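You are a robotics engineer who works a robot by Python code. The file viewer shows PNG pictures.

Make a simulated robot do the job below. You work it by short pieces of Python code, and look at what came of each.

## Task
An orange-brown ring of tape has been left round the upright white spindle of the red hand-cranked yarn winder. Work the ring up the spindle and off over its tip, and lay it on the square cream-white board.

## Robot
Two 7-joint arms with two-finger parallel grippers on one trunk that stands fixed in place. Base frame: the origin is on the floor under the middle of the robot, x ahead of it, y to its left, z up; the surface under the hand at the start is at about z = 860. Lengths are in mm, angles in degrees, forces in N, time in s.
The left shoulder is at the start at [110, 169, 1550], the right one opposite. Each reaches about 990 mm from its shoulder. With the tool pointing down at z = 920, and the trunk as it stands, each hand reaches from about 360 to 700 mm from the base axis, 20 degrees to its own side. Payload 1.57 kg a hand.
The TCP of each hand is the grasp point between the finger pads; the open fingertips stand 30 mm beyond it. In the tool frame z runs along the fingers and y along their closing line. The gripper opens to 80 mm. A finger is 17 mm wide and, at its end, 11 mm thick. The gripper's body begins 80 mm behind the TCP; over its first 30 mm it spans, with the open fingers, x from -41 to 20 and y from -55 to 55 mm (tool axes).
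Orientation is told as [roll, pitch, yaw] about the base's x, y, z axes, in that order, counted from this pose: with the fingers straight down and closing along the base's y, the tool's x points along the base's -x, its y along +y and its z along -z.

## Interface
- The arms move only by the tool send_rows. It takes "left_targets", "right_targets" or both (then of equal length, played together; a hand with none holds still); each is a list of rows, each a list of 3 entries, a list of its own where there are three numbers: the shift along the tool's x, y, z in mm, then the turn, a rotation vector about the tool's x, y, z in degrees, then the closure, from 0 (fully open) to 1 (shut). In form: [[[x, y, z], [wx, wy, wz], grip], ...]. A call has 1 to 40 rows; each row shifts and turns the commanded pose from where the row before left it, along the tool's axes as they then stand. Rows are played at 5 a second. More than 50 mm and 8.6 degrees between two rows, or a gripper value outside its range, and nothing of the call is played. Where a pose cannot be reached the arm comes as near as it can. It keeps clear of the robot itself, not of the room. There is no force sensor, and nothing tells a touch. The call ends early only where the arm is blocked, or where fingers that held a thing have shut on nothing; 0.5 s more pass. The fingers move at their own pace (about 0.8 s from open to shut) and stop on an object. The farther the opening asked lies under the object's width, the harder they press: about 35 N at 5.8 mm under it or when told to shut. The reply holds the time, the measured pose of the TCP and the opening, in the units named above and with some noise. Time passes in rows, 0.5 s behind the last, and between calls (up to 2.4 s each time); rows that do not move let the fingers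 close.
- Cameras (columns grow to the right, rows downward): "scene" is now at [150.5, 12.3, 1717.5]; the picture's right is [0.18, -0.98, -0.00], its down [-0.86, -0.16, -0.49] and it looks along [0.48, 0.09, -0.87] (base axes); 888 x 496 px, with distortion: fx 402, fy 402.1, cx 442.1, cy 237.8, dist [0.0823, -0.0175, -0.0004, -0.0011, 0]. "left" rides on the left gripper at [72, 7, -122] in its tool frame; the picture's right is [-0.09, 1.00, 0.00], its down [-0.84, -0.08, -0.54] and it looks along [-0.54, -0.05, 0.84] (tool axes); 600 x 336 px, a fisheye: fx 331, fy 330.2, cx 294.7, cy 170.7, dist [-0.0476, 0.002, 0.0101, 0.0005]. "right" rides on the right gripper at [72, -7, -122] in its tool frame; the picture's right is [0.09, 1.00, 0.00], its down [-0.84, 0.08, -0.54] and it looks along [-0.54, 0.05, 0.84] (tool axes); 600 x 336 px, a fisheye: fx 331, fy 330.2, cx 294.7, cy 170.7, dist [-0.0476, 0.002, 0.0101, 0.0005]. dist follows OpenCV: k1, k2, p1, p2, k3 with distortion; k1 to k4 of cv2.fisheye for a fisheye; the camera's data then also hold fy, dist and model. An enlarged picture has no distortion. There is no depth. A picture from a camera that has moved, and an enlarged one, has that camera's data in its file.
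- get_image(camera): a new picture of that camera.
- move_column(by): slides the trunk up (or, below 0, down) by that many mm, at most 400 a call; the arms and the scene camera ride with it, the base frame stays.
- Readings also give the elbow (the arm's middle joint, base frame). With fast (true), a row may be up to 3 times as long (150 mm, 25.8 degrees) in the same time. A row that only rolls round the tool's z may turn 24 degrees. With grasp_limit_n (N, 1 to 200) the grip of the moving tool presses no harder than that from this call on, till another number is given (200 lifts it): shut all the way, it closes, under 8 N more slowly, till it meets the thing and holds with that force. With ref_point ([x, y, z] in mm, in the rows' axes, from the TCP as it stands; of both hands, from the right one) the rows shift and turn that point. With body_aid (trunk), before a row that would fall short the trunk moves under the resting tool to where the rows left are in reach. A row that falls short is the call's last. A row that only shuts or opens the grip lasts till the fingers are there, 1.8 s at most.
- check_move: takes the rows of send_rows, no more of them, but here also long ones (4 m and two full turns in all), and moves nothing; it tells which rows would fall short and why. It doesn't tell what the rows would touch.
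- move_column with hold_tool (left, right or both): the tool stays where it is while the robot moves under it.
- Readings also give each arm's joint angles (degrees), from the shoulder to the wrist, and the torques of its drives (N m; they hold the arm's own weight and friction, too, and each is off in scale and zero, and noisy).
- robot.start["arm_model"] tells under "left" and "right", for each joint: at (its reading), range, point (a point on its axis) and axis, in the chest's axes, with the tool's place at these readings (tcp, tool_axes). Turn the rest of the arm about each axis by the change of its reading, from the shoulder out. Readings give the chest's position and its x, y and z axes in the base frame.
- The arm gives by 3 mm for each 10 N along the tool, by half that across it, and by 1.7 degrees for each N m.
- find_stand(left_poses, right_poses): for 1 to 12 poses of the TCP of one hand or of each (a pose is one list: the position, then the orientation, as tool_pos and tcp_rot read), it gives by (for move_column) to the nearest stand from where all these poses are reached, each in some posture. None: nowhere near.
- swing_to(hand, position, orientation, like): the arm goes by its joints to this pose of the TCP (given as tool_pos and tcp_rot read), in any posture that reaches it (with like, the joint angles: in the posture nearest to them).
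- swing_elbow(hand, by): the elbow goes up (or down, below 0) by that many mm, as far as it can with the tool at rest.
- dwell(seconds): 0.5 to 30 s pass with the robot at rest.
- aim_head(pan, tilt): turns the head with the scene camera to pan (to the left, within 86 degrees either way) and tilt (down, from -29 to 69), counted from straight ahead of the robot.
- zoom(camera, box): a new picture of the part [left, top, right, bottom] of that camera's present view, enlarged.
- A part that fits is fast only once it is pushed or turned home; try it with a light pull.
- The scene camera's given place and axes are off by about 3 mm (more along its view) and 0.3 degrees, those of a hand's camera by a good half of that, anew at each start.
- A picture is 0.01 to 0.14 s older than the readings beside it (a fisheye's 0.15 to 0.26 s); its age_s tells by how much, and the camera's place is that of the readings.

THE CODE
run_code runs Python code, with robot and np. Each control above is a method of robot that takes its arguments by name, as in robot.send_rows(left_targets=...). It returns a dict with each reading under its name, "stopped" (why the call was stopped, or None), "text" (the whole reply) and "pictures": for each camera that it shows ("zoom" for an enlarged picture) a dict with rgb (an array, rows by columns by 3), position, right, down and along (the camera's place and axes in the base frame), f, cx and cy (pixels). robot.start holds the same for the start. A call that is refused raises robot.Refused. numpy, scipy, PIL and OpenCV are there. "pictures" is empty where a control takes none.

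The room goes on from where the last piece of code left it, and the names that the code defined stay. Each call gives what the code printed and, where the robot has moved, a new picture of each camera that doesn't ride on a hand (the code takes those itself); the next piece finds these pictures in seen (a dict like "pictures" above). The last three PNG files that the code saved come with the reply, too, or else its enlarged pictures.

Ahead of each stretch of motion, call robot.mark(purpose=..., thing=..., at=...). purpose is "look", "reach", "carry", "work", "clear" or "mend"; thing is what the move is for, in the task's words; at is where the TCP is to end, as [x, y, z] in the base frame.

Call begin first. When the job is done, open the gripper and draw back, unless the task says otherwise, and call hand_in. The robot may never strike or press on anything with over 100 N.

Request:
begin()

```text
The code runs in /workdir/runs/start0.
t: 0.0
left_tool_pos: [645.7, 306.7, 1296.6]
left_tcp_rot: [0.0, 0.0, 0.1]
left_gripper_width: 80.2
left_joint angles: [58.3, 37.0, -27.1, 4.5, 19.5, -39.7, 3.8]
left_joint torques: [-0.1, 10.59, 3.18, 3.19, -0.05, 0.04, -0.06]
left_elbow: [452.6, 317.0, 1515.5]
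right_tool_pos: [659.2, -273.9, 1250.9]
right_tcp_rot: [0.1, 0.0, 0.0]
right_gripper_width: 80.0
right_joint angles: [55.4, 33.8, -28.7, 5.6, 10.8, -39.3, 6.6]
right_joint torques: [-0.23, 11.15, 1.91, 3.41, -0.01, -0.05, -0.06]
right_elbow: [464.1, -293.9, 1471.1]
trunk travel left (down, up): [-863.0, 27.0]
chest position: [5.3, 0.7, 1464.2]
chest axes: [[1.0, 0.0, -0.0033], [0.0, 1.0, -0.0001], [0.0033, 0.0001, 1.0]]
head pan, tilt: [10.6, 60.6]
at 0 s; pictures: scene
```

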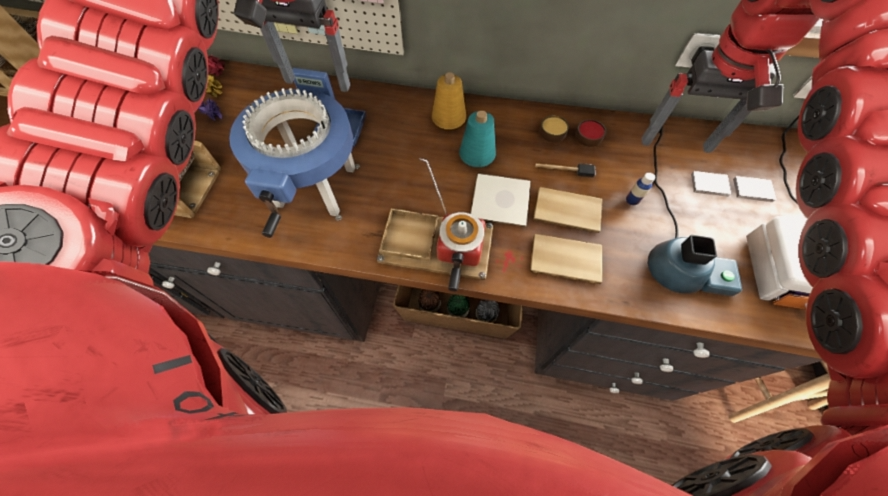

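```python
import numpy as np, json
from PIL import Image
print(robot.start.keys())
print(robot.start["arm_model"])
z1=robot.zoom(camera="scene", box=[365,150,555,300])
z2=robot.zoom(camera="scene", box=[422,195,502,275])
for k,v in z2['pictures'].items():
    print(k,{a:(b if a!='rgb' else b.shape) for a,b in v.items()})
print({a:(b if a!='rgb' else b.shape) for a,b in robot.start['pictures']['scene'].items()})
```

```text
dict_keys(['stopped', 'text', 't', 'left_tool_pos', 'left_tcp_rot', 'left_gripper_width', 'left_joint angles', 'left_joint torques', 'left_elbow', 'right_tool_pos', 'right_tcp_rot', 'right_gripper_width', 'right_joint angles', 'right_joint torques', 'right_elbow', 'trunk travel left (down, up)', 'chest position', 'chest axes', 'head pan, tilt', 'pictures', 'arm_model'])
{'left': {'at': [58.35, 37.02, -27.12, 4.46, 19.51, -39.65, 3.83], 'range': [[-141.0, 141.0], [-24.0, 37.0], [-36.0, 36.0], [-17.0, 37.0], [-164.0, 164.0], [-39.0, 39.0], [-172.0, 172.0]], 'point': [[104.9, 169.2, 85.9], [152.6, 245.9, -60.7], [228.1, 318.6, -21.3], [445.5, 319.1, 52.2], [495.6, 315.8, 80.3], [636.5, 306.5, 52.4], [636.8, 306.5, -7.6]], 'axis': [[-0.0033, -0.0001, 1.0], [2.5537, -1.5743, 0.0083], [-0.3834, -0.6121, 1.865], [0.4036, -3.805, -1.1658], [-0.8706, 0.0574, -0.4887], [-0.1971, -2.9935, -0.0003], [-0.0051, 0.0002, 1.0]], 'slides': [False, False, False, False, False, False, False], 'tcp': [637.6, 306.5, -162.6], 'tool_axes': [[-1.0, -0.0011, -0.0051], [-0.0011, 1.0, -0.0002], [0.0051, -0.0002, -1.0]]}, 'right': {'at': [55.45, 33.77, -28.72, 5.58, 10.8, -39.29, 6.6], 'range': [[-141.0, 141.0], [-24.0, 37.0], [-36.0, 36.0], [-17.0, 37.0], [-164.0, 164.0], [-39.0, 39.0], [-172.0, 172.0]], 'point': [[104.9, -169.5, 85.9], [153.7, -239.7, -68.8], [236.6, -311.3, -47.4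], [457.7, -296.1, 9.9], [508.1, -290.3, 37.1], [648.5, -274.0, 7.5], [648.8, -274.0, -52.5]], 'axis': [[0.0033, 0.0001, -1.0], [-2.4708, -1.7015, -0.0083], [0.2287, -0.3226, -1.9605], [0.0994, -3.9438, 0.6605], [0.8754, 0.1012, 0.4727], [0.3447, -2.9801, -0.0001], [0.0059, 0.0007, -1.0]], 'slides': [False, False, False, False, False, False, False], 'tcp': [649.8, -273.9, -207.5], 'tool_axes': [[-1.0, 0.0001, -0.0059], [0.0001, 1.0, 0.0007], [0.0059, 0.0007, -1.0]]}}
zoom {'position': array([ 150.5,   12.3, 1717.5]), 'right': array([ 1.836e-01, -9.830e-01, -5.000e-04]), 'down': array([-0.8579, -0.16  , -0.4883]), 'along': array([ 0.4799,  0.0901, -0.8727]), 'f': 2507.8, 'cx': 320.0, 'cy': 266.5, 'age_s': 0.108, 'rgb': (498, 888, 3)}
{'position': array([ 150.5,   12.3, 1717.5]), 'right': array([ 1.836e-01, -9.830e-01, -5.000e-04]), 'down': array([-0.8579, -0.16  , -0.4883]), 'along': array([ 0.4799,  0.0901, -0.8727]), 'f': 402.0, 'cx': 442.1, 'cy': 237.8, 'fy': 402.1, 'dist': array([ 0.0823, -0.0175, -0.0004, -0.0011,  0.    ]), 'model': 'radial', 'age_s': 0.108, 'rgb': (496, 888, 3)}
at 0 s; pictures: 002_zoom.png, 003_zoom.png
```

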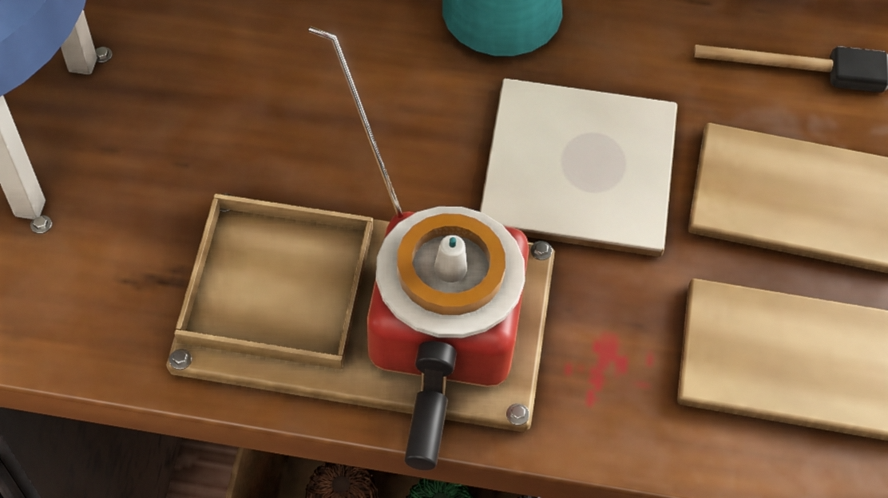

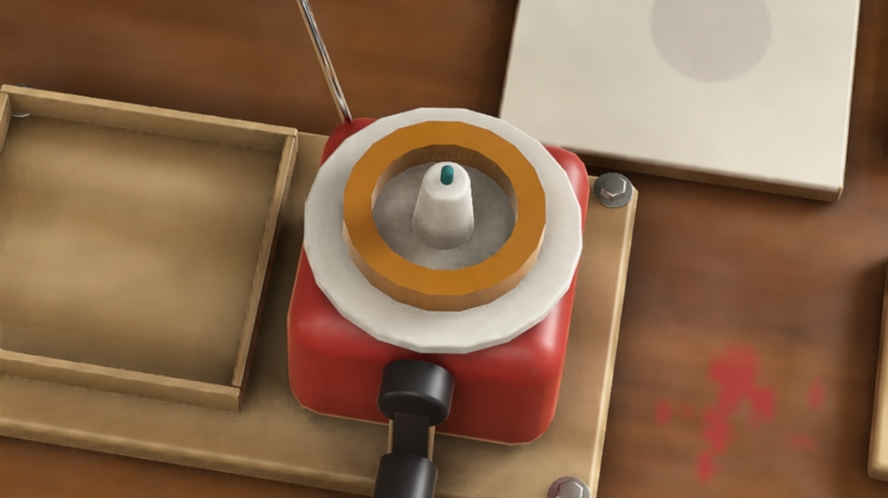

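```python
import cv2
L=robot.get_image(camera="left"); R=robot.get_image(camera="right")
pl=L['pictures']['left']; pr=R['pictures']['right']
Image.fromarray(pl['rgb']).resize((1200,672),Image.LANCZOS).save('l0.png')
Image.fromarray(pr['rgb']).resize((1200,672),Image.LANCZOS).save('r0.png')
print({a:(b if a!='rgb' else b.shape) for a,b in pr.items()})
def ray(p,u,v):
    fx=p['f']; fy=p.get('fy',fx)
    K=np.array([[fx,0,p['cx']],[0,fy,p['cy']],[0,0,1.]])
    pt=np.array([[[u,v]]],float)
    if 'dist' in p and p.get('model')=='radial':
        x,y=cv2.undistortPoints(pt,K,np.array(p['dist'],float))[0,0]
    elif 'dist' in p:
        x,y=cv2.fisheye.undistortPoints(pt,K,np.array(p['dist'],float)[:4])[0,0]
    else:
        x,y=(u-p['cx'])/fx,(v-p['cy'])/fy
    d=x*np.array(p['right'])+y*np.array(p['down'])+np.array(p['along'])
    return np.array(p['position'],float),d/np.linalg.norm(d)
def atz(p,u,v,z):
    o,d=ray(p,u,v); return o+d*(z-o[2])/d[2]
def proj(p,P):
    P=np.atleast_2d(np.array(P,float))-np.array(p['position'])
    c=np.stack([P@np.array(p['right']),P@np.array(p['down']),P@np.array(p['along'])],1)
    fx=p['f']; fy=p.get('fy',fx)
    K=np.array([[fx,0,p['cx']],[0,fy,p['cy']],[0,0,1.]])
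    if 'dist' in p and p.get('model')=='radial':
        return cv2.projectPoints(c.reshape(-1,1,3),np.zeros(3),np.zeros(3),K,np.array(p['dist'],float))[0][:,0]
    elif 'dist' in p:
        return cv2.fisheye.projectPoints(c.reshape(-1,1,3),np.zeros(3),np.zeros(3),K,np.array(p['dist'],float)[:4])[0][:,0]
    return np.stack([c[:,0]/c[:,2]*fx+p['cx'],c[:,1]/c[:,2]*fy+p['cy']],1)
p1=z1['pictures']['zoom']; p2=z2['pictures']['zoom']
for uv in [(504,79),(677,102),(663,250),(480,222)]:
    print('board',atz(p1,*uv,868).round(1))
for z in (940,960,980,1000):
    print(z,[atz(p2,*uv,z).round(1) for uv in [(343,207),(546,207),(445,121),(445,294)]])
```

```text
{'position': array([ 586.2, -280.3, 1374.1]), 'right': array([-9.250e-02,  9.958e-01,  7.000e-04]), 'down': array([0.8375, 0.0775, 0.5411]), 'along': array([ 0.5386,  0.0506, -0.841 ]), 'f': 331.0, 'cx': 294.7, 'cy': 170.7, 'fy': 330.2, 'dist': array([-0.0476,  0.002 ,  0.0101,  0.0005]), 'model': 'fisheye', 'age_s': 0.182, 'rgb': (336, 600, 3)}
board [825.7  42.3 868. ]
board [828.1 -95.  868. ]
board [689.8 -95.6 868. ]
board [689.1  40.9 868. ]
940 [array([603.7,  88.9, 940. ]), array([617.1,  17.1, 940. ]), array([646.6,  58.7, 940. ]), array([575.2,  47.1, 940. ])]
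960 [array([592.,  87., 960.]), array([605.1,  17. , 960. ]), array([633.9,  57.5, 960. ]), array([564.3,  46.2, 960. ])]
980 [array([580.4,  85. , 980. ]), array([593.1,  16.8, 980. ]), array([621.1,  56.3, 980. ]), array([553.4,  45.3, 980. ])]
1000 [array([ 568.7,   83. , 1000. ]), array([ 581.1,   16.7, 1000. ]), array([ 608.4,   55.1, 1000. ]), array([ 542.4,   44.5, 1000. ])]
at 0 s; pictures: l0.png, r0.png
```

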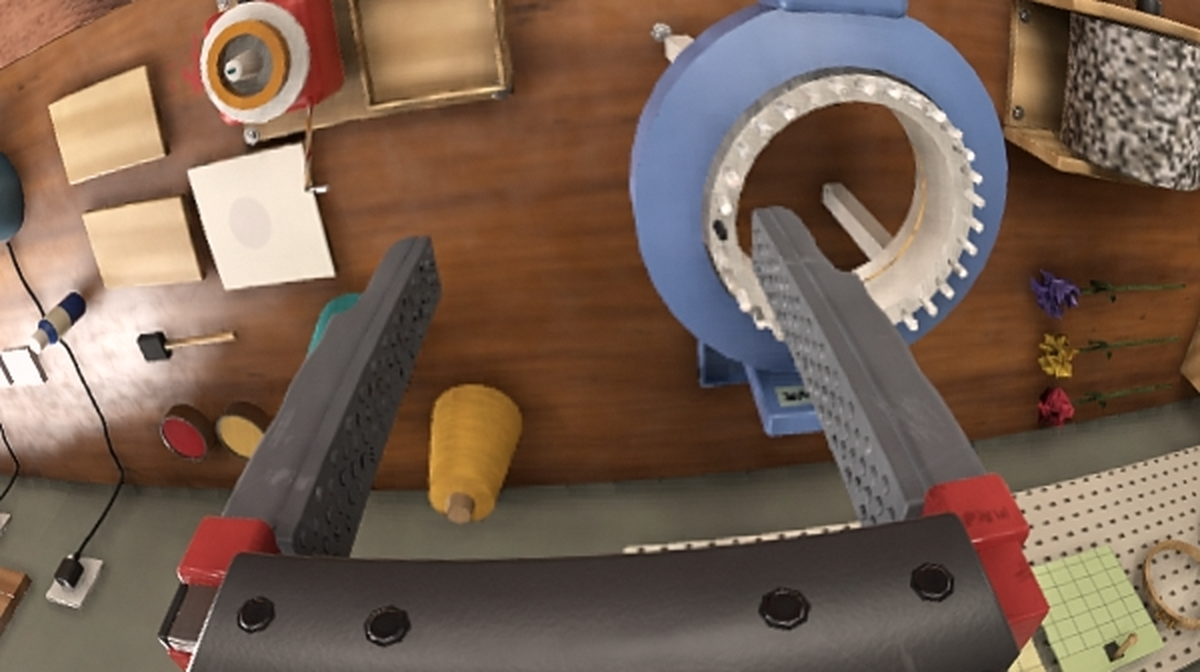

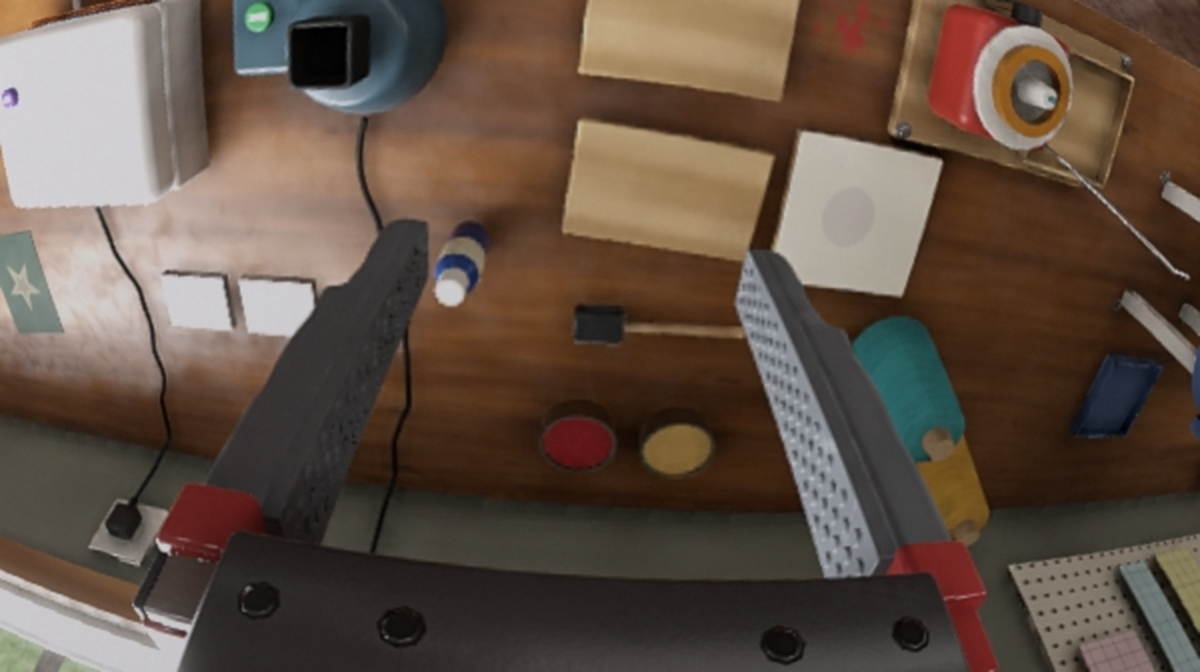

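```python
zl=robot.zoom(camera="left", box=[85,0,185,70])['pictures']['zoom']
zr=robot.zoom(camera="right", box=[460,0,560,85])['pictures']['zoom']
for p in (zl,zr): print({a:(b if a!='rgb' else b.shape) for a,b in p.items()})
```

```text
{'position': array([ 575.3,  312.5, 1419.8]), 'right': array([ 0.0908,  0.9959, -0.0021]), 'down': array([ 0.8376, -0.0752,  0.541 ]), 'along': array([ 0.5386, -0.051 , -0.841 ]), 'f': 1180.1, 'cx': 1024.2, 'cy': 913.0, 'age_s': 0.194, 'rgb': (600, 600, 3)}
{'position': array([ 586.2, -280.3, 1374.1]), 'right': array([-9.250e-02,  9.958e-01,  7.000e-04]), 'down': array([0.8375, 0.0775, 0.5411]), 'along': array([ 0.5386,  0.0506, -0.841 ]), 'f': 851.6, 'cx': -486.1, 'cy': 776.2, 'age_s': 0.182, 'rgb': (600, 600, 3)}
at 0 s; pictures: 006_zoom.png, 007_zoom.png
```

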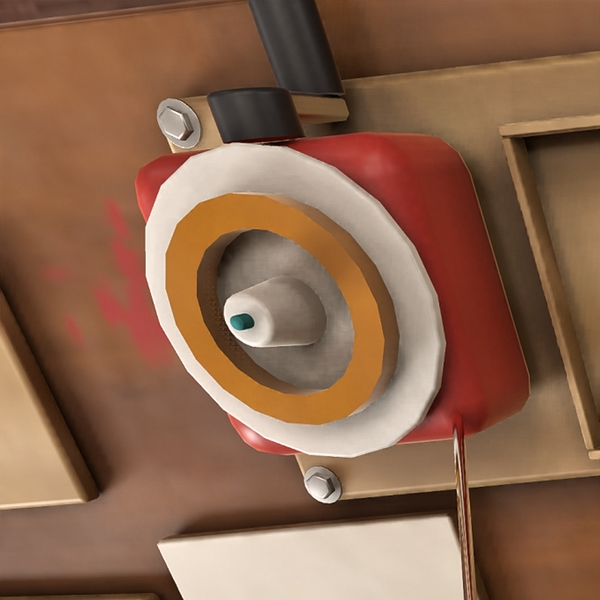

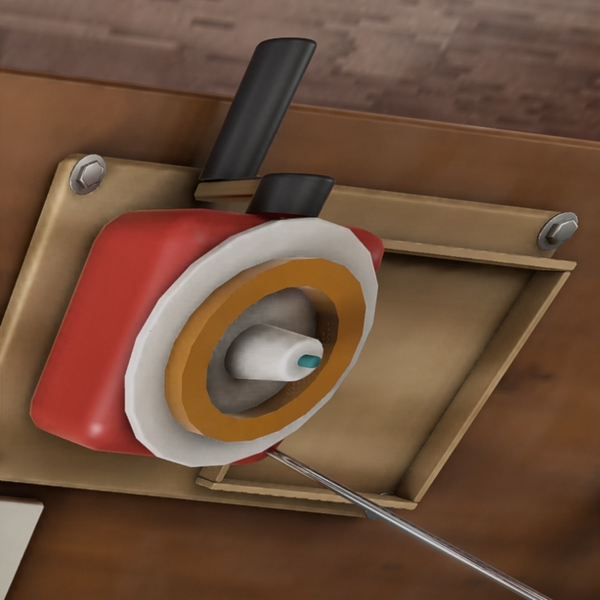

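```python
from scipy.optimize import least_squares
def tri(obs):
    A=np.zeros((3,3));b=np.zeros(3);rs=[]
    for p,u,v in obs:
        o,d=ray(p,u,v);M=np.eye(3)-np.outer(d,d);A+=M;b+=M@o;rs.append((o,M))
    X=np.linalg.solve(A,b)
    return X.round(1),[round(float(np.linalg.norm(M@(X-o))),1) for o,M in rs]
print('tip',tri([(p2,447,170),(zl,236,322),(zr,316,361)]))
print('tipbase',tri([(p2,447,181),(zl,248,320),(zr,303,360)]))
print('bolt',tri([(p2,613,188),(zl,319,485),(pr,902/2,130/2)]))
print('bolt2',tri([(p1,517,413),(zl,175,122),(zr,90,173)]))
print('wire base',tri([(p2,349,122),(zl,458,428),(zr,270,452)]))
print('wire bend',tri([(p1,334,38),(pl,308/2,189/2),(pr,1175/2,272/2)]))
print('wire end',tri([(p1,310,30),(pl,327/2,190/2),(pr,1189/2,277/2)]))
print('board FL',tri([(p1,504,79),(pl,335/2,275/2),(pr,902/2,296/2)]))
print('board NR',tri([(p1,663,250),(pl,188/2,170/2),(pr,801/2,131/2)]))
print('board NR',tri([(p2,841,188),(zl,157,541),(pr,801/2,131/2)]))
print('teal',tri([(robot.start['pictures']['scene'],481,115),(pr,938/2,444/2)]))
def orange(p):
    hsv=cv2.cvtColor(p['rgb'],cv2.COLOR_RGB2HSV)
    return hsv
for nm,p,box in (('a',p2,(290,90,600,370)),('b',zl,(130,130,460,470)),('c',zr,(110,200,400,480))):
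    im=Image.fromarray(p['rgb']).crop(box); im=im.resize((im.width*3,im.height*3),Image.LANCZOS); im.save(nm+'.png')
```

```text
tip (array([598.7,  51. , 988.8]), [2.4, 1.7, 2.6])
tipbase (array([598.8,  50.9, 981.9]), [2.6, 1.6, 2.9])
bolt (array([670.9, -10. , 875.7]), [3.3, 2.4, 2.4])
bolt2 (array([536.6,  -8.8, 878.2]), [2.0, 1.9, 2.2])
wire base (array([641.4,  91.6, 943.3]), [3.5, 2.6, 1.5])
wire bend (array([ 673.7,  141.1, 1080.9]), [3.9, 1.1, 3.9])
wire end (array([ 673.7,  155.7, 1085.7]), [4.3, 1.6, 3.2])
board FL (array([826.9,  39.6, 871.2]), [3.9, 2.2, 3.0])
board NR (array([690.3, -98.1, 869.9]), [2.9, 2.1, 2.4])
board NR (array([689.8, -98.2, 870.7]), [2.9, 2.3, 2.7])
teal (array([908.4,  56.5, 992.8]), [0.5, 0.5])
at 0 s; pictures: a.png, b.png, c.png
```

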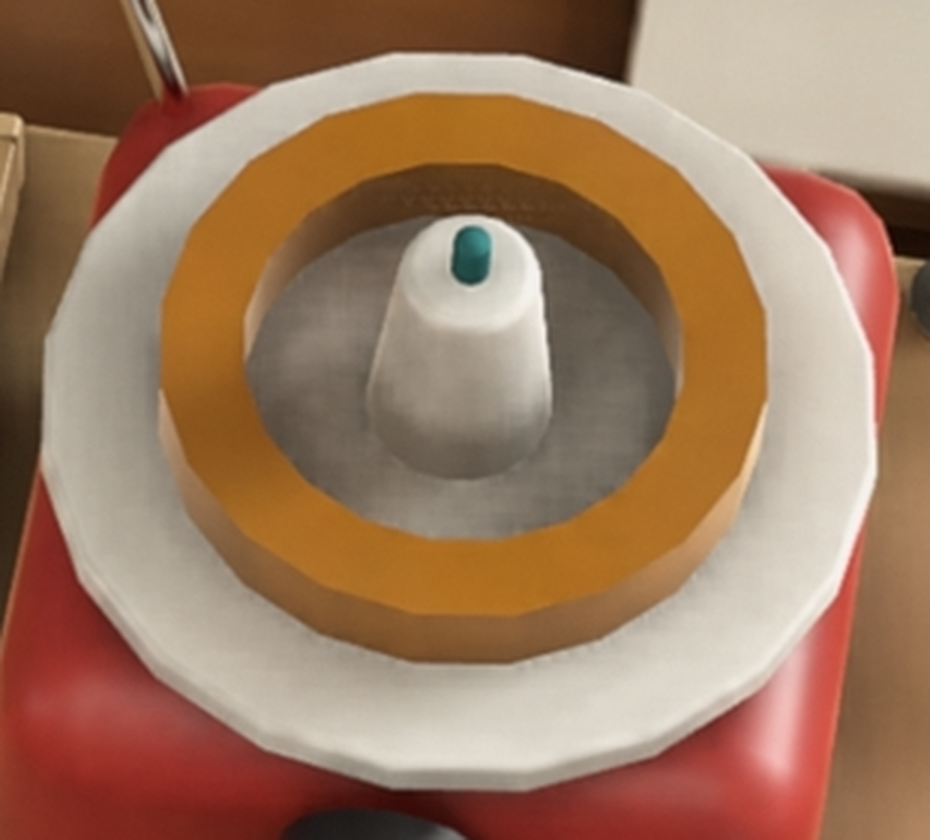

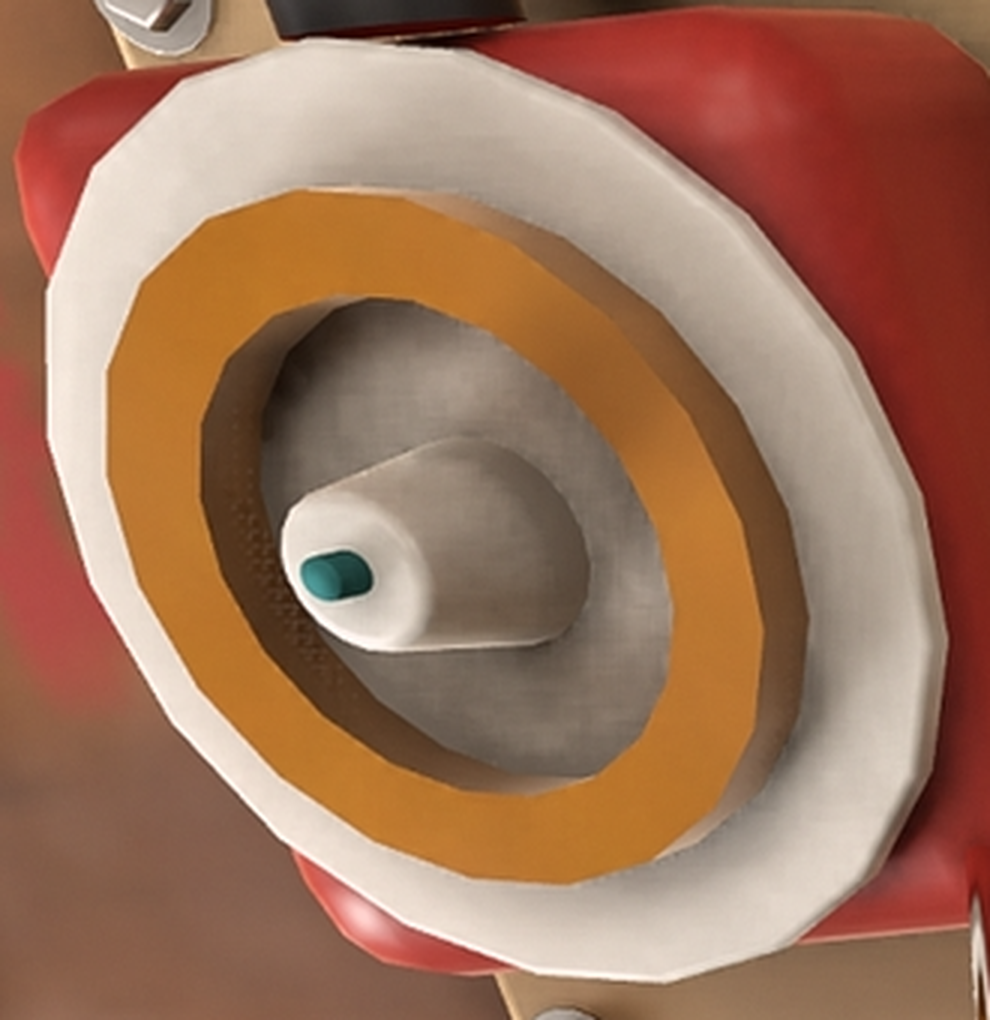

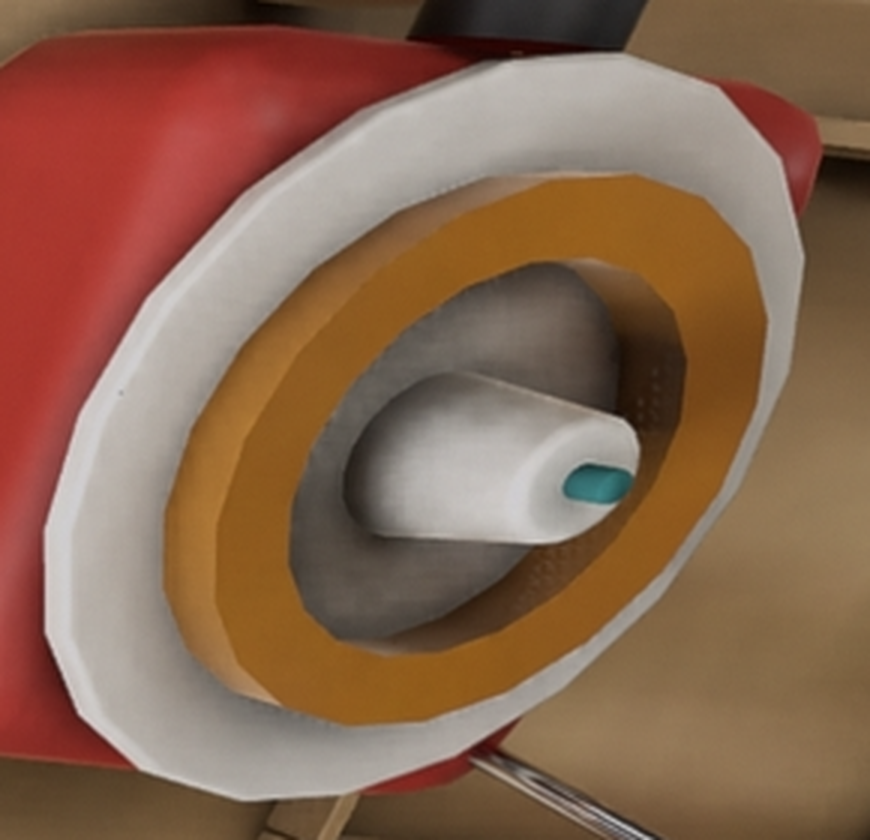

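```python
def cv(pts,box): return [((u+.5)/3-.5+box[0],(v+.5)/3-.5+box[1]) for u,v in pts]
A=(290,90);B=(130,130);C=(110,200)
outer={'a':cv([(419,93),(510,95),(598,119),(672,165),(728,232),(764,312),(766,397),(735,478),(678,546),(602,593),(510,615),(413,613),(322,585),(247,535),(190,467),(160,387),(162,304),(193,226),(249,162),(328,117)],A),
'b':cv([(298,190),(203,219),(138,284),(108,373),(109,477),(143,586),(198,688),(282,777),(377,843),(476,879),(569,884),(655,860),(718,805),(756,725),(763,630),(741,519),(686,409),(603,314),(505,240),(400,197)],B),
'c':cv([(637,175),(706,198),(752,248),(767,320),(757,402),(717,487),(657,568),(586,637),(503,690),(419,721),(341,724),(278,704),(234,657),(215,593),(219,520),(248,437),(303,354),(376,280),(461,221),(552,186)],C)}
inner={'a':cv([(430,163),(499,165),(562,182),(618,216),(659,265),(682,322),(682,384),(661,442),(622,491),(563,525),(498,540),(428,538),(364,520),(308,484),(268,434),(246,378),(246,318),(268,261),(308,214),(365,181)],A),
'b':cv([(345,295),(277,314),(228,358),(202,423),(200,498),(219,575),(262,650),(321,715),(389,764),(462,792),(533,797),(596,777),(645,737),(671,681),(672,609),(655,531),(614,452),(557,384),(488,332),(414,302)],B),
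'c':cv([(583,256),(636,271),(672,306),(686,358),(680,419),(653,480),(612,540),(559,591),(499,630),(437,653),(381,656),(333,638),(302,603),(289,557),(291,501),(310,441),(349,381),(401,327),(462,286),(524,262)],C)}
cams={'a':p2,'b':zl,'c':zr}
def fitc(p,pts,z):
    P=np.array([atz(p,u,v,z)[:2] for u,v in pts])
    r=least_squares(lambda x:np.linalg.norm(P-x[:2],axis=1)-x[2],[*P.mean(0),30])
    return r.x.round(1),round(float(np.std(r.fun)),2)
for z in (955,958,961,964,967):
    print(z,[fitc(cams[k],outer[k],z) for k in 'abc'])
print([fitc(cams[k],inner[k],962) for k in 'abc'])
# ring height: bottom edge vertices
bot={'a':cv([(188,515),(244,582),(320,632),(410,660),(506,663),(597,642),(676,594),(733,524)],A),
'b':cv([(565,240),(660,310),(740,404),(790,510),(809,617),(799,710),(760,785)],B),
'c':cv([(312,271),(240,345),(191,427),(166,507),(164,580),(185,642),(232,688)],C)}
for z in (949,951,953):
    print('bot',z,[fitc(cams[k],bot[k],z) for k in 'abc'])
disc={'a':cv([(400,53),(522,56),(640,92),(742,156),(823,245),(871,354),(45,342),(88,234),(162,147),(272,85)],A),
'b':cv([(308,41),(184,82),(95,167),(48,292),(48,436),(90,584),(174,722),(282,839),(408,922),(538,972),(667,981)],B)}
print('disc',[fitc(cams[k],disc[k],950) for k in 'ab'])
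```

```text
955 [(array([601.9,  52.5,  36. ]), 0.11), (array([598.7,  43.8,  36.8]), 0.14), (array([602. ,  59.1,  36.6]), 0.42)]
958 [(array([600.1,  52.3,  35.8]), 0.11), (array([598.5,  45.5,  36.6]), 0.14), (array([601.9,  56.6,  36.3]), 0.42)]
961 [(array([598.3,  52.1,  35.7]), 0.11), (array([598.4,  47.2,  36.3]), 0.14), (array([601.8,  54.2,  36. ]), 0.42)]
964 [(array([596.6,  52. ,  35.6]), 0.11), (array([598.2,  49. ,  36.1]), 0.14), (array([601.7,  51.8,  35.8]), 0.42)]
967 [(array([594.8,  51.8,  35.4]), 0.11), (array([598.1,  50.7,  35.8]), 0.13), (array([601.5,  49.4,  35.5]), 0.41)]
[(array([597.8,  51.9,  25.8]), 0.1), (array([598.5,  47.6,  26.2]), 0.12), (array([601.5,  53.1,  26.3]), 0.16)]
bot 949 [(array([598.9,  52. ,  36. ]), 0.1), (array([598.2,  48.5,  35.3]), 0.09), (array([601.5,  53.6,  36. ]), 0.12)]
bot 951 [(array([597.7,  51.9,  35.9]), 0.1), (array([598.1,  49.7,  35.1]), 0.09), (array([601.5,  52.1,  35.8]), 0.12)]
bot 953 [(array([596.6,  51.8,  35.8]), 0.1), (array([598. ,  50.8,  35. ]), 0.09), (array([601.4,  50.5,  35.6]), 0.12)]
disc [(array([597.3,  52.3,  49.5]), 0.16), (array([598.2,  48. ,  49.9]), 0.13)]
at 0 s; pictures: none, as the robot has not moved
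```

```python
for k in 'abc':
    P=np.array([atz(cams[k],u,v,965)[:2] for u,v in outer[k]]); c=P.mean(0)
    print(k,np.round(np.degrees(np.arctan2(*(P-c).T[::-1]))%18,1))
for hand in ('left','right'):
  for yaw in (-27,-9,0,9,27):
    poses=[[599.5,50.5,1060,0,0,yaw],[599.5,50.5,985,0,0,yaw],[758,-29,1040,0,0,yaw],[758,-29,900,0,0,yaw]]
    try:
        r=robot.find_stand(**{hand+'_poses':poses}); print(hand,yaw,r['text'])
    except Exception as e: print(hand,yaw,e)
```

```text
a [17.5  0.1  0.6  1.5  1.4  0.7  0.2 17.5 17.2 17.7  0.   0.1  0.4  0.9
  0.9  0.8  0.6  0.2  0.3 17.9]
b [17.9  0.8  0.9  0.4  0.2  0.3 17.9  0.4  0.6  0.6  0.3  0.7  0.6  0.6
 17.9  0.4  0.7  0.8  0.7  0.3]
c [17.  17.  17.2 17.5 17.9  0.3  0.  18.  17.3 16.9 16.2 16.4 15.9 16.2
 17.4 17.8 17.9 17.8 17.5 16.9]
left -27 by: None
left -9 by: None
left 0 by: None
left 9 by: None
left 27 by: None
right -27 by: None
right -9 by: None
right 0 by: None
right 9 by: None
right 27 by: None
at 0 s; pictures: scene
```

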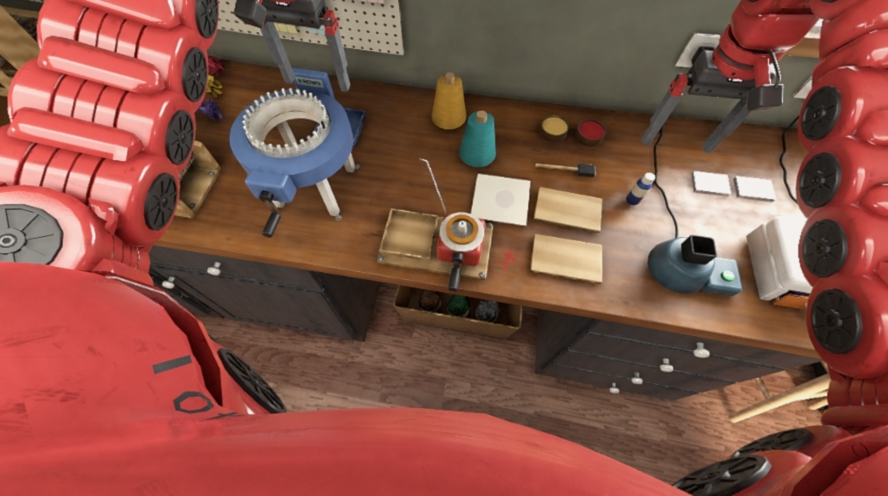

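```python
def fs(hand,poses):
    try: return robot.find_stand(**{hand+'_poses':poses})['text']
    except Exception as e: return str(e)
for hand in ('left','right'):
  for pitch in (0,-10,-20,-30):
    print(hand,pitch,[fs(hand,[[*p,0,pitch,0]]) for p in ([599.5,50.5,1060],[599.5,50.5,985],[758,-29,1040],[758,-29,900],[740,-40,900])])
```

```text
left 0 ['by: 0.0', 'by: 0.0', 'by: None', 'by: None', 'by: None']
left -10 ['by: 0.0', 'by: 0.0', 'by: None', 'by: None', 'by: None']
left -20 ['by: 0.0', 'by: 0.0', 'by: -200.0', 'by: -400.0', 'by: -300.0']
left -30 ['by: 0.0', 'by: 0.0', 'by: -100.0', 'by: -300.0', 'by: -200.0']
right 0 ['by: 0.0', 'by: -100.0', 'by: None', 'by: None', 'by: None']
right -10 ['by: 0.0', 'by: 0.0', 'by: -100.0', 'by: -300.0', 'by: -300.0']
right -20 ['by: 0.0', 'by: 0.0', 'by: -200.0', 'by: -300.0', 'by: -300.0']
right -30 ['by: 0.0', 'by: 0.0', 'by: -100.0', 'by: -200.0', 'by: -200.0']
at 0 s; pictures: scene
```

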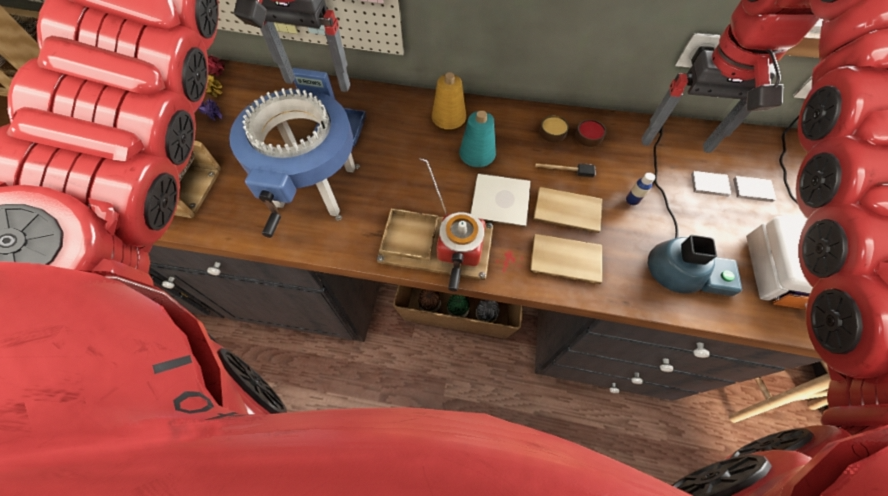

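```python
from scipy.spatial.transform import Rotation as Rot
R0=np.array([[-1,0,0],[0,1,0],[0,0,-1.]])
def Rof(rpy): return Rot.from_euler('xyz',rpy,degrees=True).as_matrix()@R0
AM=robot.start['arm_model']
CH=np.array(robot.start['chest position']); CA=np.array(robot.start['chest axes']).T
def fk(hand,q,dz=0,allp=False):
    m=AM[hand]; Rr=np.eye(3); t=np.zeros(3); pts=[]
    for i in range(7):
        p=np.array(m['point'][i]); a=np.array(m['axis'][i])
        pts.append(Rr@p+t)
        Ri=Rot.from_rotvec(a*np.radians(q[i]-m['at'][i])).as_matrix()
        t=t+Rr@(p-Ri@p); Rr=Rr@Ri
    P=CA@(Rr@np.array(m['tcp'])+t)+CH+[0,0,dz]; Rt=CA@Rr@np.array(m['tool_axes']).T
    if allp: return [CA@p+CH+[0,0,dz] for p in pts]
    return P,Rt
def ik(hand,P,Rt,dz,q0=None):
    m=AM[hand]; lo,hi=np.array(m['range']).T
    q0=np.clip(m['at'] if q0 is None else q0,lo+.01,hi-.01)
    def f(q):
        p,r=fk(hand,q,dz)
        return np.r_[p-P,5*np.degrees(Rot.from_matrix(r@Rt.T).as_rotvec()),0.01*(q-q0)]
    r=least_squares(f,q0,bounds=(lo,hi))
    return r.x,np.linalg.norm(r.fun[:3]),np.linalg.norm(r.fun[3:6])/5
for pitch in (-12,-15,-20,-25):
    for dz in (-100,-150,-200,-250,-300):
        out=[]
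        for P in ([599.5,50.5,1060],[590,49,985],[750,-30,1000],[750,-30,900]):
            q,e,er=ik('right',np.array(P),Rof([0,pitch,9]),dz); out.append((round(e,1),round(er,1)))
        print(pitch,dz,out,q.round(0))
ps=robot.start['pictures']['scene']
print('knit foot bolt',tri([(p1,41,224),(pl,660/2,33/2)]))
zk=robot.zoom(camera="scene", box=[200,50,400,250])['pictures']['zoom']
zk2=robot.zoom(camera="left", box=[290,0,530,240])['pictures']['zoom']
```

```text
-12 -100 [(np.float64(0.0), np.float64(0.0)), (np.float64(0.0), np.float64(0.0)), (np.float64(0.7), np.float64(0.1)), (np.float64(18.6), np.float64(2.3))] [ -4.  21.  -4.   9.  -4. -28.   2.]
-12 -150 [(np.float64(10.8), np.float64(1.5)), (np.float64(0.0), np.float64(0.0)), (np.float64(0.0), np.float64(0.0)), (np.float64(7.8), np.float64(1.0))] [ -4.  23.  -4.   9.  -4. -30.   3.]
-12 -200 [(np.float64(13.7), np.float64(2.2)), (np.float64(11.1), np.float64(1.4)), (np.float64(0.0), np.float64(0.0)), (np.float64(0.7), np.float64(0.1))] [ -4.  25.  -4.   9.  -3. -33.   3.]
-12 -250 [(np.float64(14.2), np.float64(1.0)), (np.float64(19.3), np.float64(3.0)), (np.float64(0.0), np.float64(0.0)), (np.float64(0.0), np.float64(0.0))] [  6.  27. -12.   8.  -6. -34.   7.]
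-12 -300 [(np.float64(44.2), np.float64(4.6)), (np.float64(17.0), np.float64(2.8)), (np.float64(4.4), np.float64(0.7)), (np.float64(0.0), np.float64(0.0))] [  7.  29. -13.   8.  -4. -36.   8.]
-15 -100 [(np.float64(2.1), np.float64(0.2)), (np.float64(0.0), np.float64(0.0)), (np.float64(0.0), np.float64(0.0)), (np.float64(12.1), np.float64(1.5))] [ -4.  21.  -4.   9.  -4. -27.   2.]
-15 -150 [(np.float64(17.9), np.float64(2.5)), (np.float64(0.0), np.float64(0.0)), (np.float64(0.0), np.float64(0.0)), (np.float64(1.0), np.float64(0.1))] [ -4.  23.  -4.   9.  -4. -30.   3.]
-15 -200 [(np.float64(21.0), np.float64(3.3)), (np.float64(17.9), np.float64(2.1)), (np.float64(0.0), np.float64(0.0)), (np.float64(0.0), np.float64(0.0))] [ 10.  25. -16.   8. -11. -31.   8.]
-15 -250 [(np.float64(18.1), np.float64(2.1)), (np.float64(26.5), np.float64(4.0)), (np.float64(0.0), np.float64(0.0)), (np.float64(0.0), np.float64(0.0))] [ 14.  27. -18.   7.  -9. -32.  11.]
-15 -300 [(np.float64(42.3), np.float64(4.0)), (np.float64(24.3), np.float64(4.0)), (np.float64(0.0), np.float64(0.0)), (np.float64(0.0), np.float64(0.0))] [ 15.  29. -19.   7.  -5. -34.  12.]
-20 -100 [(np.float64(11.3), np.float64(0.9)), (np.float64(0.0), np.float64(0.0)), (np.float64(0.0), np.float64(0.0)), (np.float64(1.4), np.float64(0.2))] [ -5.  21.  -4.   9.  -5. -26.   3.]
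-20 -150 [(np.float64(29.7), np.float64(3.8)), (np.float64(0.0), np.float64(0.0)), (np.float64(0.0), np.float64(0.0)), (np.float64(0.0), np.float64(0.0))] [ 13.  23. -18.   7. -17. -27.  10.]
-20 -200 [(np.float64(33.2), np.float64(5.2)), (np.float64(29.0), np.float64(3.0)), (np.float64(0.0), np.float64(0.0)), (np.float64(0.0), np.float64(0.0))] [ 19.  25. -23.   6. -15. -27.  14.]
-20 -250 [(np.float64(27.7), np.float64(4.2)), (np.float64(38.7), np.float64(5.6)), (np.float64(0.0), np.float64(0.0)), (np.float64(0.0), np.float64(0.0))] [ 22.  27. -24.   5. -12. -29.  15.]
-20 -300 [(np.float64(42.8), np.float64(3.2)), (np.float64(36.5), np.float64(5.9)), (np.float64(0.0), np.float64(0.0)), (np.float64(0.0), np.float64(0.0))] [ 23.  30. -25.   6.  -7. -31.  16.]
-25 -100 [(np.float64(0.0), np.float64(0.0)), (np.float64(0.0), np.float64(0.0)), (np.float64(0.0), np.float64(0.0)), (np.float64(0.0), np.float64(0.0))] [ 12.  20. -17.   7. -20. -23.   9.]
-25 -150 [(np.float64(41.6), np.float64(4.6)), (np.float64(0.0), np.float64(0.0)), (np.float64(0.0), np.float64(0.0)), (np.float64(0.0), np.float64(0.0))] [ 20.  23. -24.   5. -23. -23.  16.]
-25 -200 [(np.float64(45.5), np.float64(6.9)), (np.float64(39.6), np.float64(3.0)), (np.float64(0.0), np.float64(0.0)), (np.float64(0.0), np.float64(0.0))] [ 24.  25. -27.   4. -19. -24.  19.]
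-25 -250 [(np.float64(39.0), np.float64(6.4)), (np.float64(51.2), np.float64(7.0)), (np.float64(0.0), np.float64(0.0)), (np.float64(0.0), np.float64(0.0))] [ 27.  28. -28.   4. -14. -26.  20.]
-25 -300 [(np.float64(46.4), np.float64(3.6)), (np.float64(48.7), np.float64(7.8)), (np.float64(0.0), np.float64(0.0)), (np.float64(0.0), np.float64(0.0))] [ 29.  30. -29.   4.  -8. -28.  20.]
knit foot bolt (array([634.5, 366.4, 856.8]), [1.7, 1.7])
at 0 s; pictures: 060_zoom.png, 061_zoom.png
```

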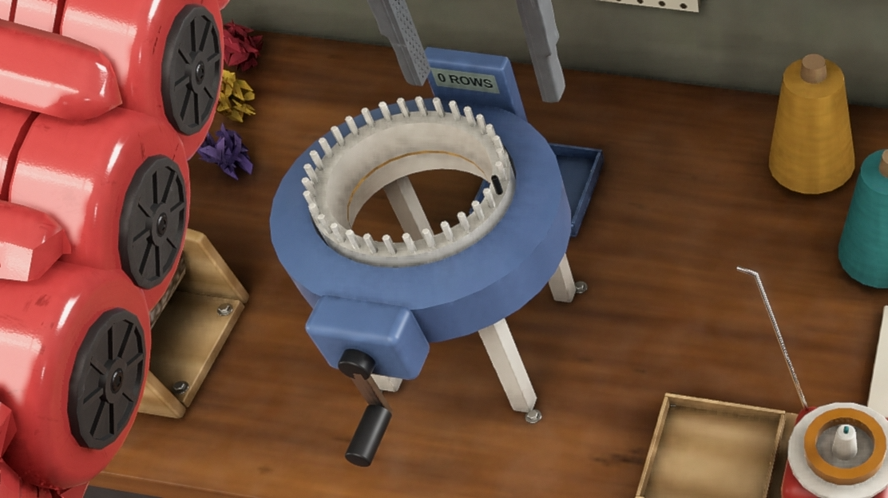

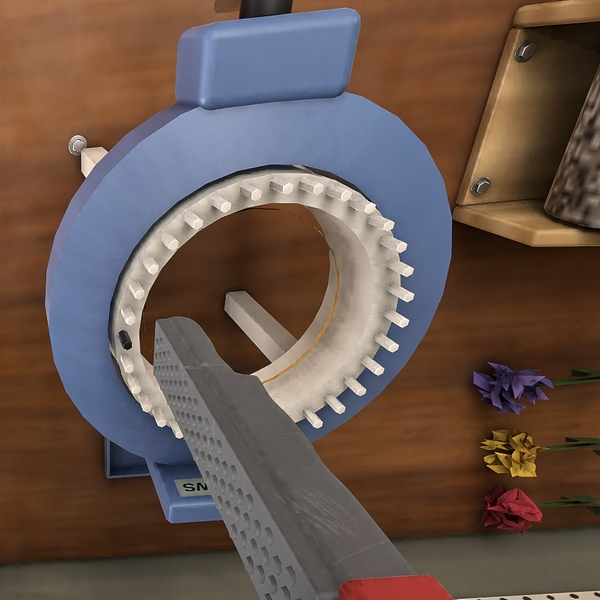

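```python
pk,_=tri([(zk,496,179),(zk2,124,341)]); print('peg',pk,_)
for z in (1040,1060):
  print([atz(zk2,u,v,z).round(0) for u,v in [(47,290),(75,190),(130,130),(60,370),(452,230)]])
def follow(hand,wps,dz,q=None,n=8):
    q=np.array(AM[hand]['at']) if q is None else q
    P0,Rt0=fk(hand,q,dz); res=[]
    for P,rpy in wps:
        Rt=Rof(rpy); rv=Rot.from_matrix(Rt@Rt0.T).as_rotvec(); worst=0
        for s in np.linspace(0,1,n+1)[1:]:
            q,e,er=ik(hand,P0+(np.array(P)-P0)*s,Rot.from_rotvec(rv*s).as_matrix()@Rt0,dz,q); worst=max(worst,e)
        res.append((round(float(worst),1),round(float(e),1),q.round(0).astype(int).tolist())); P0,Rt0=np.array(P,float),Rt
    return res
for pitch,dz in ((-15,-150),(-15,-180),(-18,-150),(-20,-120),(-20,-150),(-25,-100),(-25,-120)):
    o=[0,pitch,9]
    print(pitch,dz)
    for r in follow('right',[([570,45,1050],o),([590,49,985],o),([590,49,1050],o),([745,-30,1000],o),([745,-30,900],o)],dz): print('   ',r)
```

```text
peg [ 718.6  370.2 1095. ] [1.5, 1.5]
[array([ 702.,  326., 1040.]), array([ 641.,  347., 1040.]), array([ 611.,  380., 1040.]), array([ 763.,  332., 1040.]), array([ 686.,  586., 1040.])]
[array([ 695.,  325., 1060.]), array([ 637.,  345., 1060.]), array([ 609.,  376., 1060.]), array([ 753.,  331., 1060.]), array([ 680.,  572., 1060.])]
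-15 -150
    (35.3, 34.6, [26, 37, -36, -2, 13, -27, 37])
    (31.1, 0.0, [22, 36, -36, -7, 9, -20, 37])
    (21.9, 21.9, [27, 37, -36, -1, 12, -27, 36])
    (11.5, 0.0, [16, 28, -20, 6, -8, -31, 12])
    (0.0, 0.0, [4, 23, -11, 8, -10, -29, 6])
-15 -180
    (38.6, 38.6, [28, 37, -36, 2, 14, -32, 37])
    (36.4, 10.3, [24, 37, -36, -5, 12, -23, 36])
    (26.2, 26.2, [29, 37, -36, 2, 13, -31, 37])
    (17.0, 0.0, [17, 29, -20, 6, -6, -32, 13])
    (0.0, 0.0, [10, 24, -16, 7, -11, -29, 9])
-18 -150
    (41.9, 41.9, [25, 37, -36, -2, 11, -26, 38])
    (38.2, 0.0, [21, 37, -36, -8, 9, -18, 39])
    (28.9, 28.9, [25, 37, -36, -2, 11, -26, 37])
    (18.4, 0.0, [19, 28, -22, 4, -8, -29, 15])
    (0.0, 0.0, [12, 23, -17, 6, -14, -27, 10])
-20 -120
    (39.3, 35.6, [20, 37, -36, -7, 8, -19, 40])
    (29.5, 0.0, [-1, 34, -22, -13, -6, -10, 42])
    (3.3, 3.3, [-30, 37, 4, -15, -14, -11, 24])
    (0.0, 0.0, [-16, 30, 4, -1, 1, -22, -2])
    (0.0, 0.0, [-14, 24, 3, 4, 2, -23, -1])
-20 -150
    (46.8, 46.8, [24, 37, -36, -3, 10, -25, 39])
    (43.0, 0.0, [16, 37, -34, -10, 8, -15, 38])
    (22.6, 1.0, [-77, 37, 36, -1, -19, -24, -4])
    (0.0, 0.0, [-34, 27, 18, 6, 8, -30, -9])
    (0.0, 0.0, [-26, 23, 12, 8, 10, -27, -4])
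-25 -100
    (42.4, 0.0, [-51, 37, 18, -15, -36, -8, 35])
    (0.0, 0.0, [-39, 32, 9, -14, -26, -5, 34])
    (0.0, 0.0, [-40, 36, 10, -15, -28, -8, 34])
    (0.0, 0.0, [-12, 30, 2, -4, 0, -17, 0])
    (0.0, 0.0, [-12, 24, 1, 2, 1, -18, 0])
-25 -120
    (49.6, 14.2, [-15, 37, -12, -17, -11, -7, 41])
    (7.6, 0.0, [4, 34, -30, -13, -17, -9, 61])
    (0.0, 0.0, [-27, 37, -1, -17, -22, -7, 40])
    (0.0, 0.0, [-9, 31, -1, -4, -1, -17, 2])
    (0.0, 0.0, [-9, 25, -1, 0, -1, -17, 2])
at 0 s; pictures: none, as the robot has not moved
```

```python
def rows_from(P0,Rt0,poses,grip):
    rows=[];P=np.array(P0,float);Rt=Rt0.copy()
    for i,(P1,R1) in enumerate(poses):
        g=grip[i] if hasattr(grip,'__len__') else grip
        rows.append([(Rt.T@(np.array(P1)-P)).round(3).tolist(),np.degrees(Rot.from_matrix(Rt.T@R1).as_rotvec()).round(3).tolist(),float(g)])
        P=np.array(P1,float);Rt=R1
    return rows
Pc=np.array(robot.start['right_tool_pos']);Rc=Rof(robot.start['right_tcp_rot'])
for pitch in (-16,-18,-20,-23):
    Rg=Rof([0,pitch,9]); tz=Rg[:,2]
    T=lambda x,y,z:(np.array([x,y,z])-30*tz,Rg)
    poses=[T(605,20,1040),T(599.5,50.5,1000),T(601,50.5,957),T(601,50.5,1015),T(680,0,1015),T(740,-29,1015),T(750,-29,1015),T(760,-29,1015),T(760,-29,1000)]
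    r=robot.check_move(right_targets=rows_from(Pc,Rc,poses,0))
    print(pitch,r['text'])
    for x in follow('right',[(p,[0,pitch,9]) for p,_ in poses],0,n=5): print('    ',x)
```

```text
-16 right hand would fall short: row 1, 2, 3, 4, 5, 6 (row 1: joint 3, 6 at its end (1 is at the shoulder); short by 291.0 mm and 16.0 degrees; another posture of the arm reaches the last pose; with body_aid the robot looks for a place from which the rows are in reach)
     (0.6, 0.0, [22, 31, -35, -7, -10, -16, 44])
     (0.0, 0.0, [15, 27, -32, -7, -23, -16, 53])
     (0.0, 0.0, [12, 24, -29, -7, -33, -15, 56])
     (0.0, 0.0, [17, 28, -33, -7, -19, -17, 51])
     (0.0, 0.0, [21, 26, -28, -1, -18, -21, 30])
     (0.0, 0.0, [15, 23, -19, 6, -16, -27, 11])
     (0.0, 0.0, [9, 22, -15, 8, -14, -29, 7])
     (1.1, 1.1, [-4, 23, -4, 9, -4, -29, 3])
     (4.2, 4.2, [-4, 22, -4, 9, -4, -28, 3])
-18 right hand would fall short: row 1, 2, 3, 4, 5, 6 (row 1: joint 3, 6 at its end (1 is at the shoulder); short by 294.0 mm and 17.0 degrees; another posture of the arm reaches the last pose; with body_aid the robot looks for a place from which the rows are in reach)
     (2.6, 0.0, [22, 31, -36, -8, -12, -15, 48])
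     (0.0, 0.0, [16, 27, -33, -8, -28, -15, 59])
     (0.0, 0.0, [13, 24, -31, -7, -40, -15, 63])
     (0.0, 0.0, [18, 28, -35, -7, -23, -16, 56])
     (0.0, 0.0, [22, 26, -29, -2, -20, -20, 33])
     (0.0, 0.0, [17, 23, -21, 5, -18, -25, 14])
     (0.0, 0.0, [14, 22, -19, 7, -17, -27, 10])
     (0.0, 0.0, [7, 22, -13, 8, -12, -28, 6])
     (0.0, 0.0, [1, 22, -8, 9, -8, -28, 4])
-20 right hand would fall short: row 1, 2, 3, 4, 5, 6 (row 1: joint 3, 6 at its end (1 is at the shoulder); short by 297.0 mm and 18.0 degrees; another posture of the arm reaches the last pose; with body_aid the robot looks for a place from which the rows are in reach)
     (4.6, 0.0, [21, 31, -36, -9, -15, -13, 53])
     (0.0, 0.0, [17, 27, -35, -8, -33, -14, 65])
     (0.0, 0.0, [16, 23, -33, -8, -47, -15, 71])
     (0.0, 0.0, [18, 28, -36, -8, -28, -15, 62])
     (0.0, 0.0, [23, 26, -30, -3, -23, -19, 36])
     (0.0, 0.0, [20, 23, -23, 4, -20, -24, 17])
     (0.0, 0.0, [17, 23, -21, 6, -19, -25, 13])
     (0.0, 0.0, [13, 22, -18, 7, -17, -27, 9])
     (0.0, 0.0, [9, 21, -15, 8, -15, -27, 7])
-23 right hand would fall short: row 1, 2, 3, 4, 5, 6, 7 (row 1: joint 3, 6 at its end (1 is at the shoulder); short by 300.0 mm and 22.0 degrees; another posture of the arm reaches the last pose; with body_aid the robot looks for a place from which the rows are in reach)
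     (7.6, 0.0, [18, 31, -36, -11, -24, -11, 64])
     (0.0, 0.0, [15, 27, -36, -10, -45, -13, 80])
     (0.0, 0.0, [18, 22, -36, -9, -61, -14, 84])
     (0.0, 0.0, [8, 29, -32, -12, -42, -10, 82])
     (0.0, 0.0, [11, 28, -23, -7, -21, -13, 39])
     (0.0, 0.0, [17, 25, -21, 0, -17, -19, 21])
     (0.0, 0.0, [16, 25, -21, 2, -17, -21, 18])
     (0.0, 0.0, [15, 24, -19, 4, -17, -22, 15])
     (0.0, 0.0, [14, 23, -18, 5, -18, -23, 13])
at 0 s; pictures: scene
```

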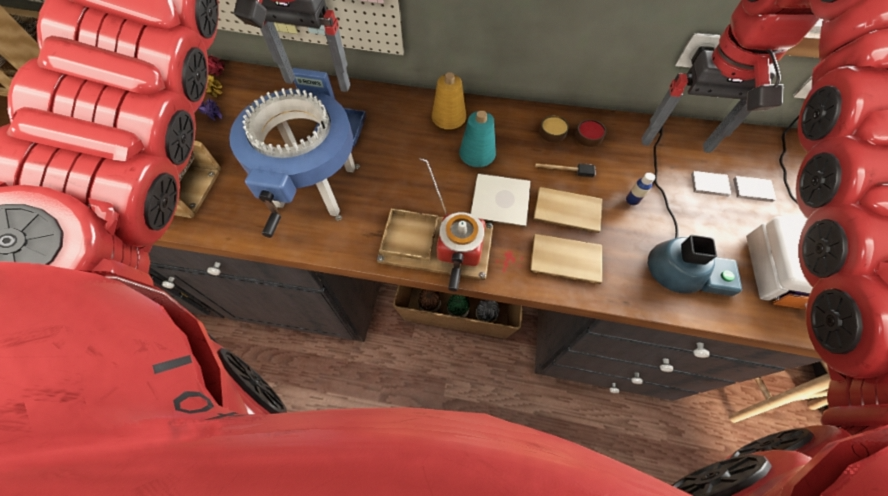

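```python
q0=np.array(AM['right']['at'])
pitch=-18
Rg=Rof([0,pitch,9]); tz=Rg[:,2]
T=lambda x,y,z:(np.array([x,y,z])-30*tz,Rg)
for seed in ([16,27,-33,-8,-28,-15,59],[0,27,-20,-8,-28,-15,50],[-20,27,-5,-8,-20,-15,30]):
    q1,e,er=ik('right',*T(599.5,50.5,1020),0,np.array(seed,float))
    path=[fk('right',q0+(q1-q0)*s) for s in np.linspace(0,1,13)]
    print(q1.round(0),e)
    print([p.round(0).tolist() for p,_ in path[::2]])
    print([Rot.from_matrix(r@R0.T).as_euler('xyz',degrees=True).round(0).tolist() for _,r in path[::2]])
    poses=path[1:]+[T(599.5,50.5,1000),T(601,50.5,957),T(601,50.5,1015),T(680,0,1015),T(740,-29,1015),T(750,-29,1015),T(760,-29,1015),T(760,-29,1000)]
    print(robot.check_move(right_targets=rows_from(Pc,Rc,poses,0))['text'])
```

```text
[ 18.  29. -35.  -7. -22. -16.  55.] 0.00033250905534604213
[[654.0, -273.0, 1255.0], [669.0, -221.0, 1211.0], [673.0, -169.0, 1169.0], [668.0, -116.0, 1132.0], [653.0, -62.0, 1100.0], [627.0, -7.0, 1072.0], [590.0, 49.0, 1049.0]]
[[0.0, -0.0, -0.0], [-2.0, -2.0, -3.0], [-4.0, -5.0, -4.0], [-5.0, -9.0, -3.0], [-5.0, -13.0, -0.0], [-3.0, -16.0, 4.0], [-0.0, -18.0, 9.0]]
every row is in reach
[ -1.  30. -22. -12. -19. -10.  51.] 0.00027131094162665043
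[[654.0, -273.0, 1255.0], [678.0, -220.0, 1211.0], [688.0, -167.0, 1169.0], [684.0, -113.0, 1130.0], [666.0, -58.0, 1097.0], [636.0, -4.0, 1070.0], [590.0, 49.0, 1049.0]]
[[0.0, -0.0, -0.0], [-2.0, -3.0, -3.0], [-3.0, -7.0, -5.0], [-4.0, -11.0, -4.0], [-4.0, -14.0, -1.0], [-3.0, -17.0, 4.0], [-0.0, -18.0, 9.0]]
every row is in reach
[-21.  31.  -4. -13. -15.  -8.  33.] 0.0001116571065594385
[[654.0, -273.0, 1255.0], [691.0, -223.0, 1215.0], [708.0, -170.0, 1174.0], [706.0, -114.0, 1134.0], [685.0, -57.0, 1099.0], [646.0, -2.0, 1070.0], [590.0, 49.0, 1049.0]]
[[0.0, -0.0, -0.0], [-0.0, -4.0, -3.0], [-1.0, -8.0, -4.0], [-2.0, -11.0, -3.0], [-2.0, -14.0, -1.0], [-2.0, -17.0, 4.0], [-0.0, -18.0, 9.0]]
right hand would fall short: row 8, 9, 10, 11, 12, 13, 14, 15, 16 (row 8: joint 2, 3 at its end (1 is at the shoulder); short by 12.0 mm and 1.0 degrees; another posture of the arm reaches the last pose; with body_aid the robot looks for a place from which the rows are in reach)
at 0 s; pictures: scene
```

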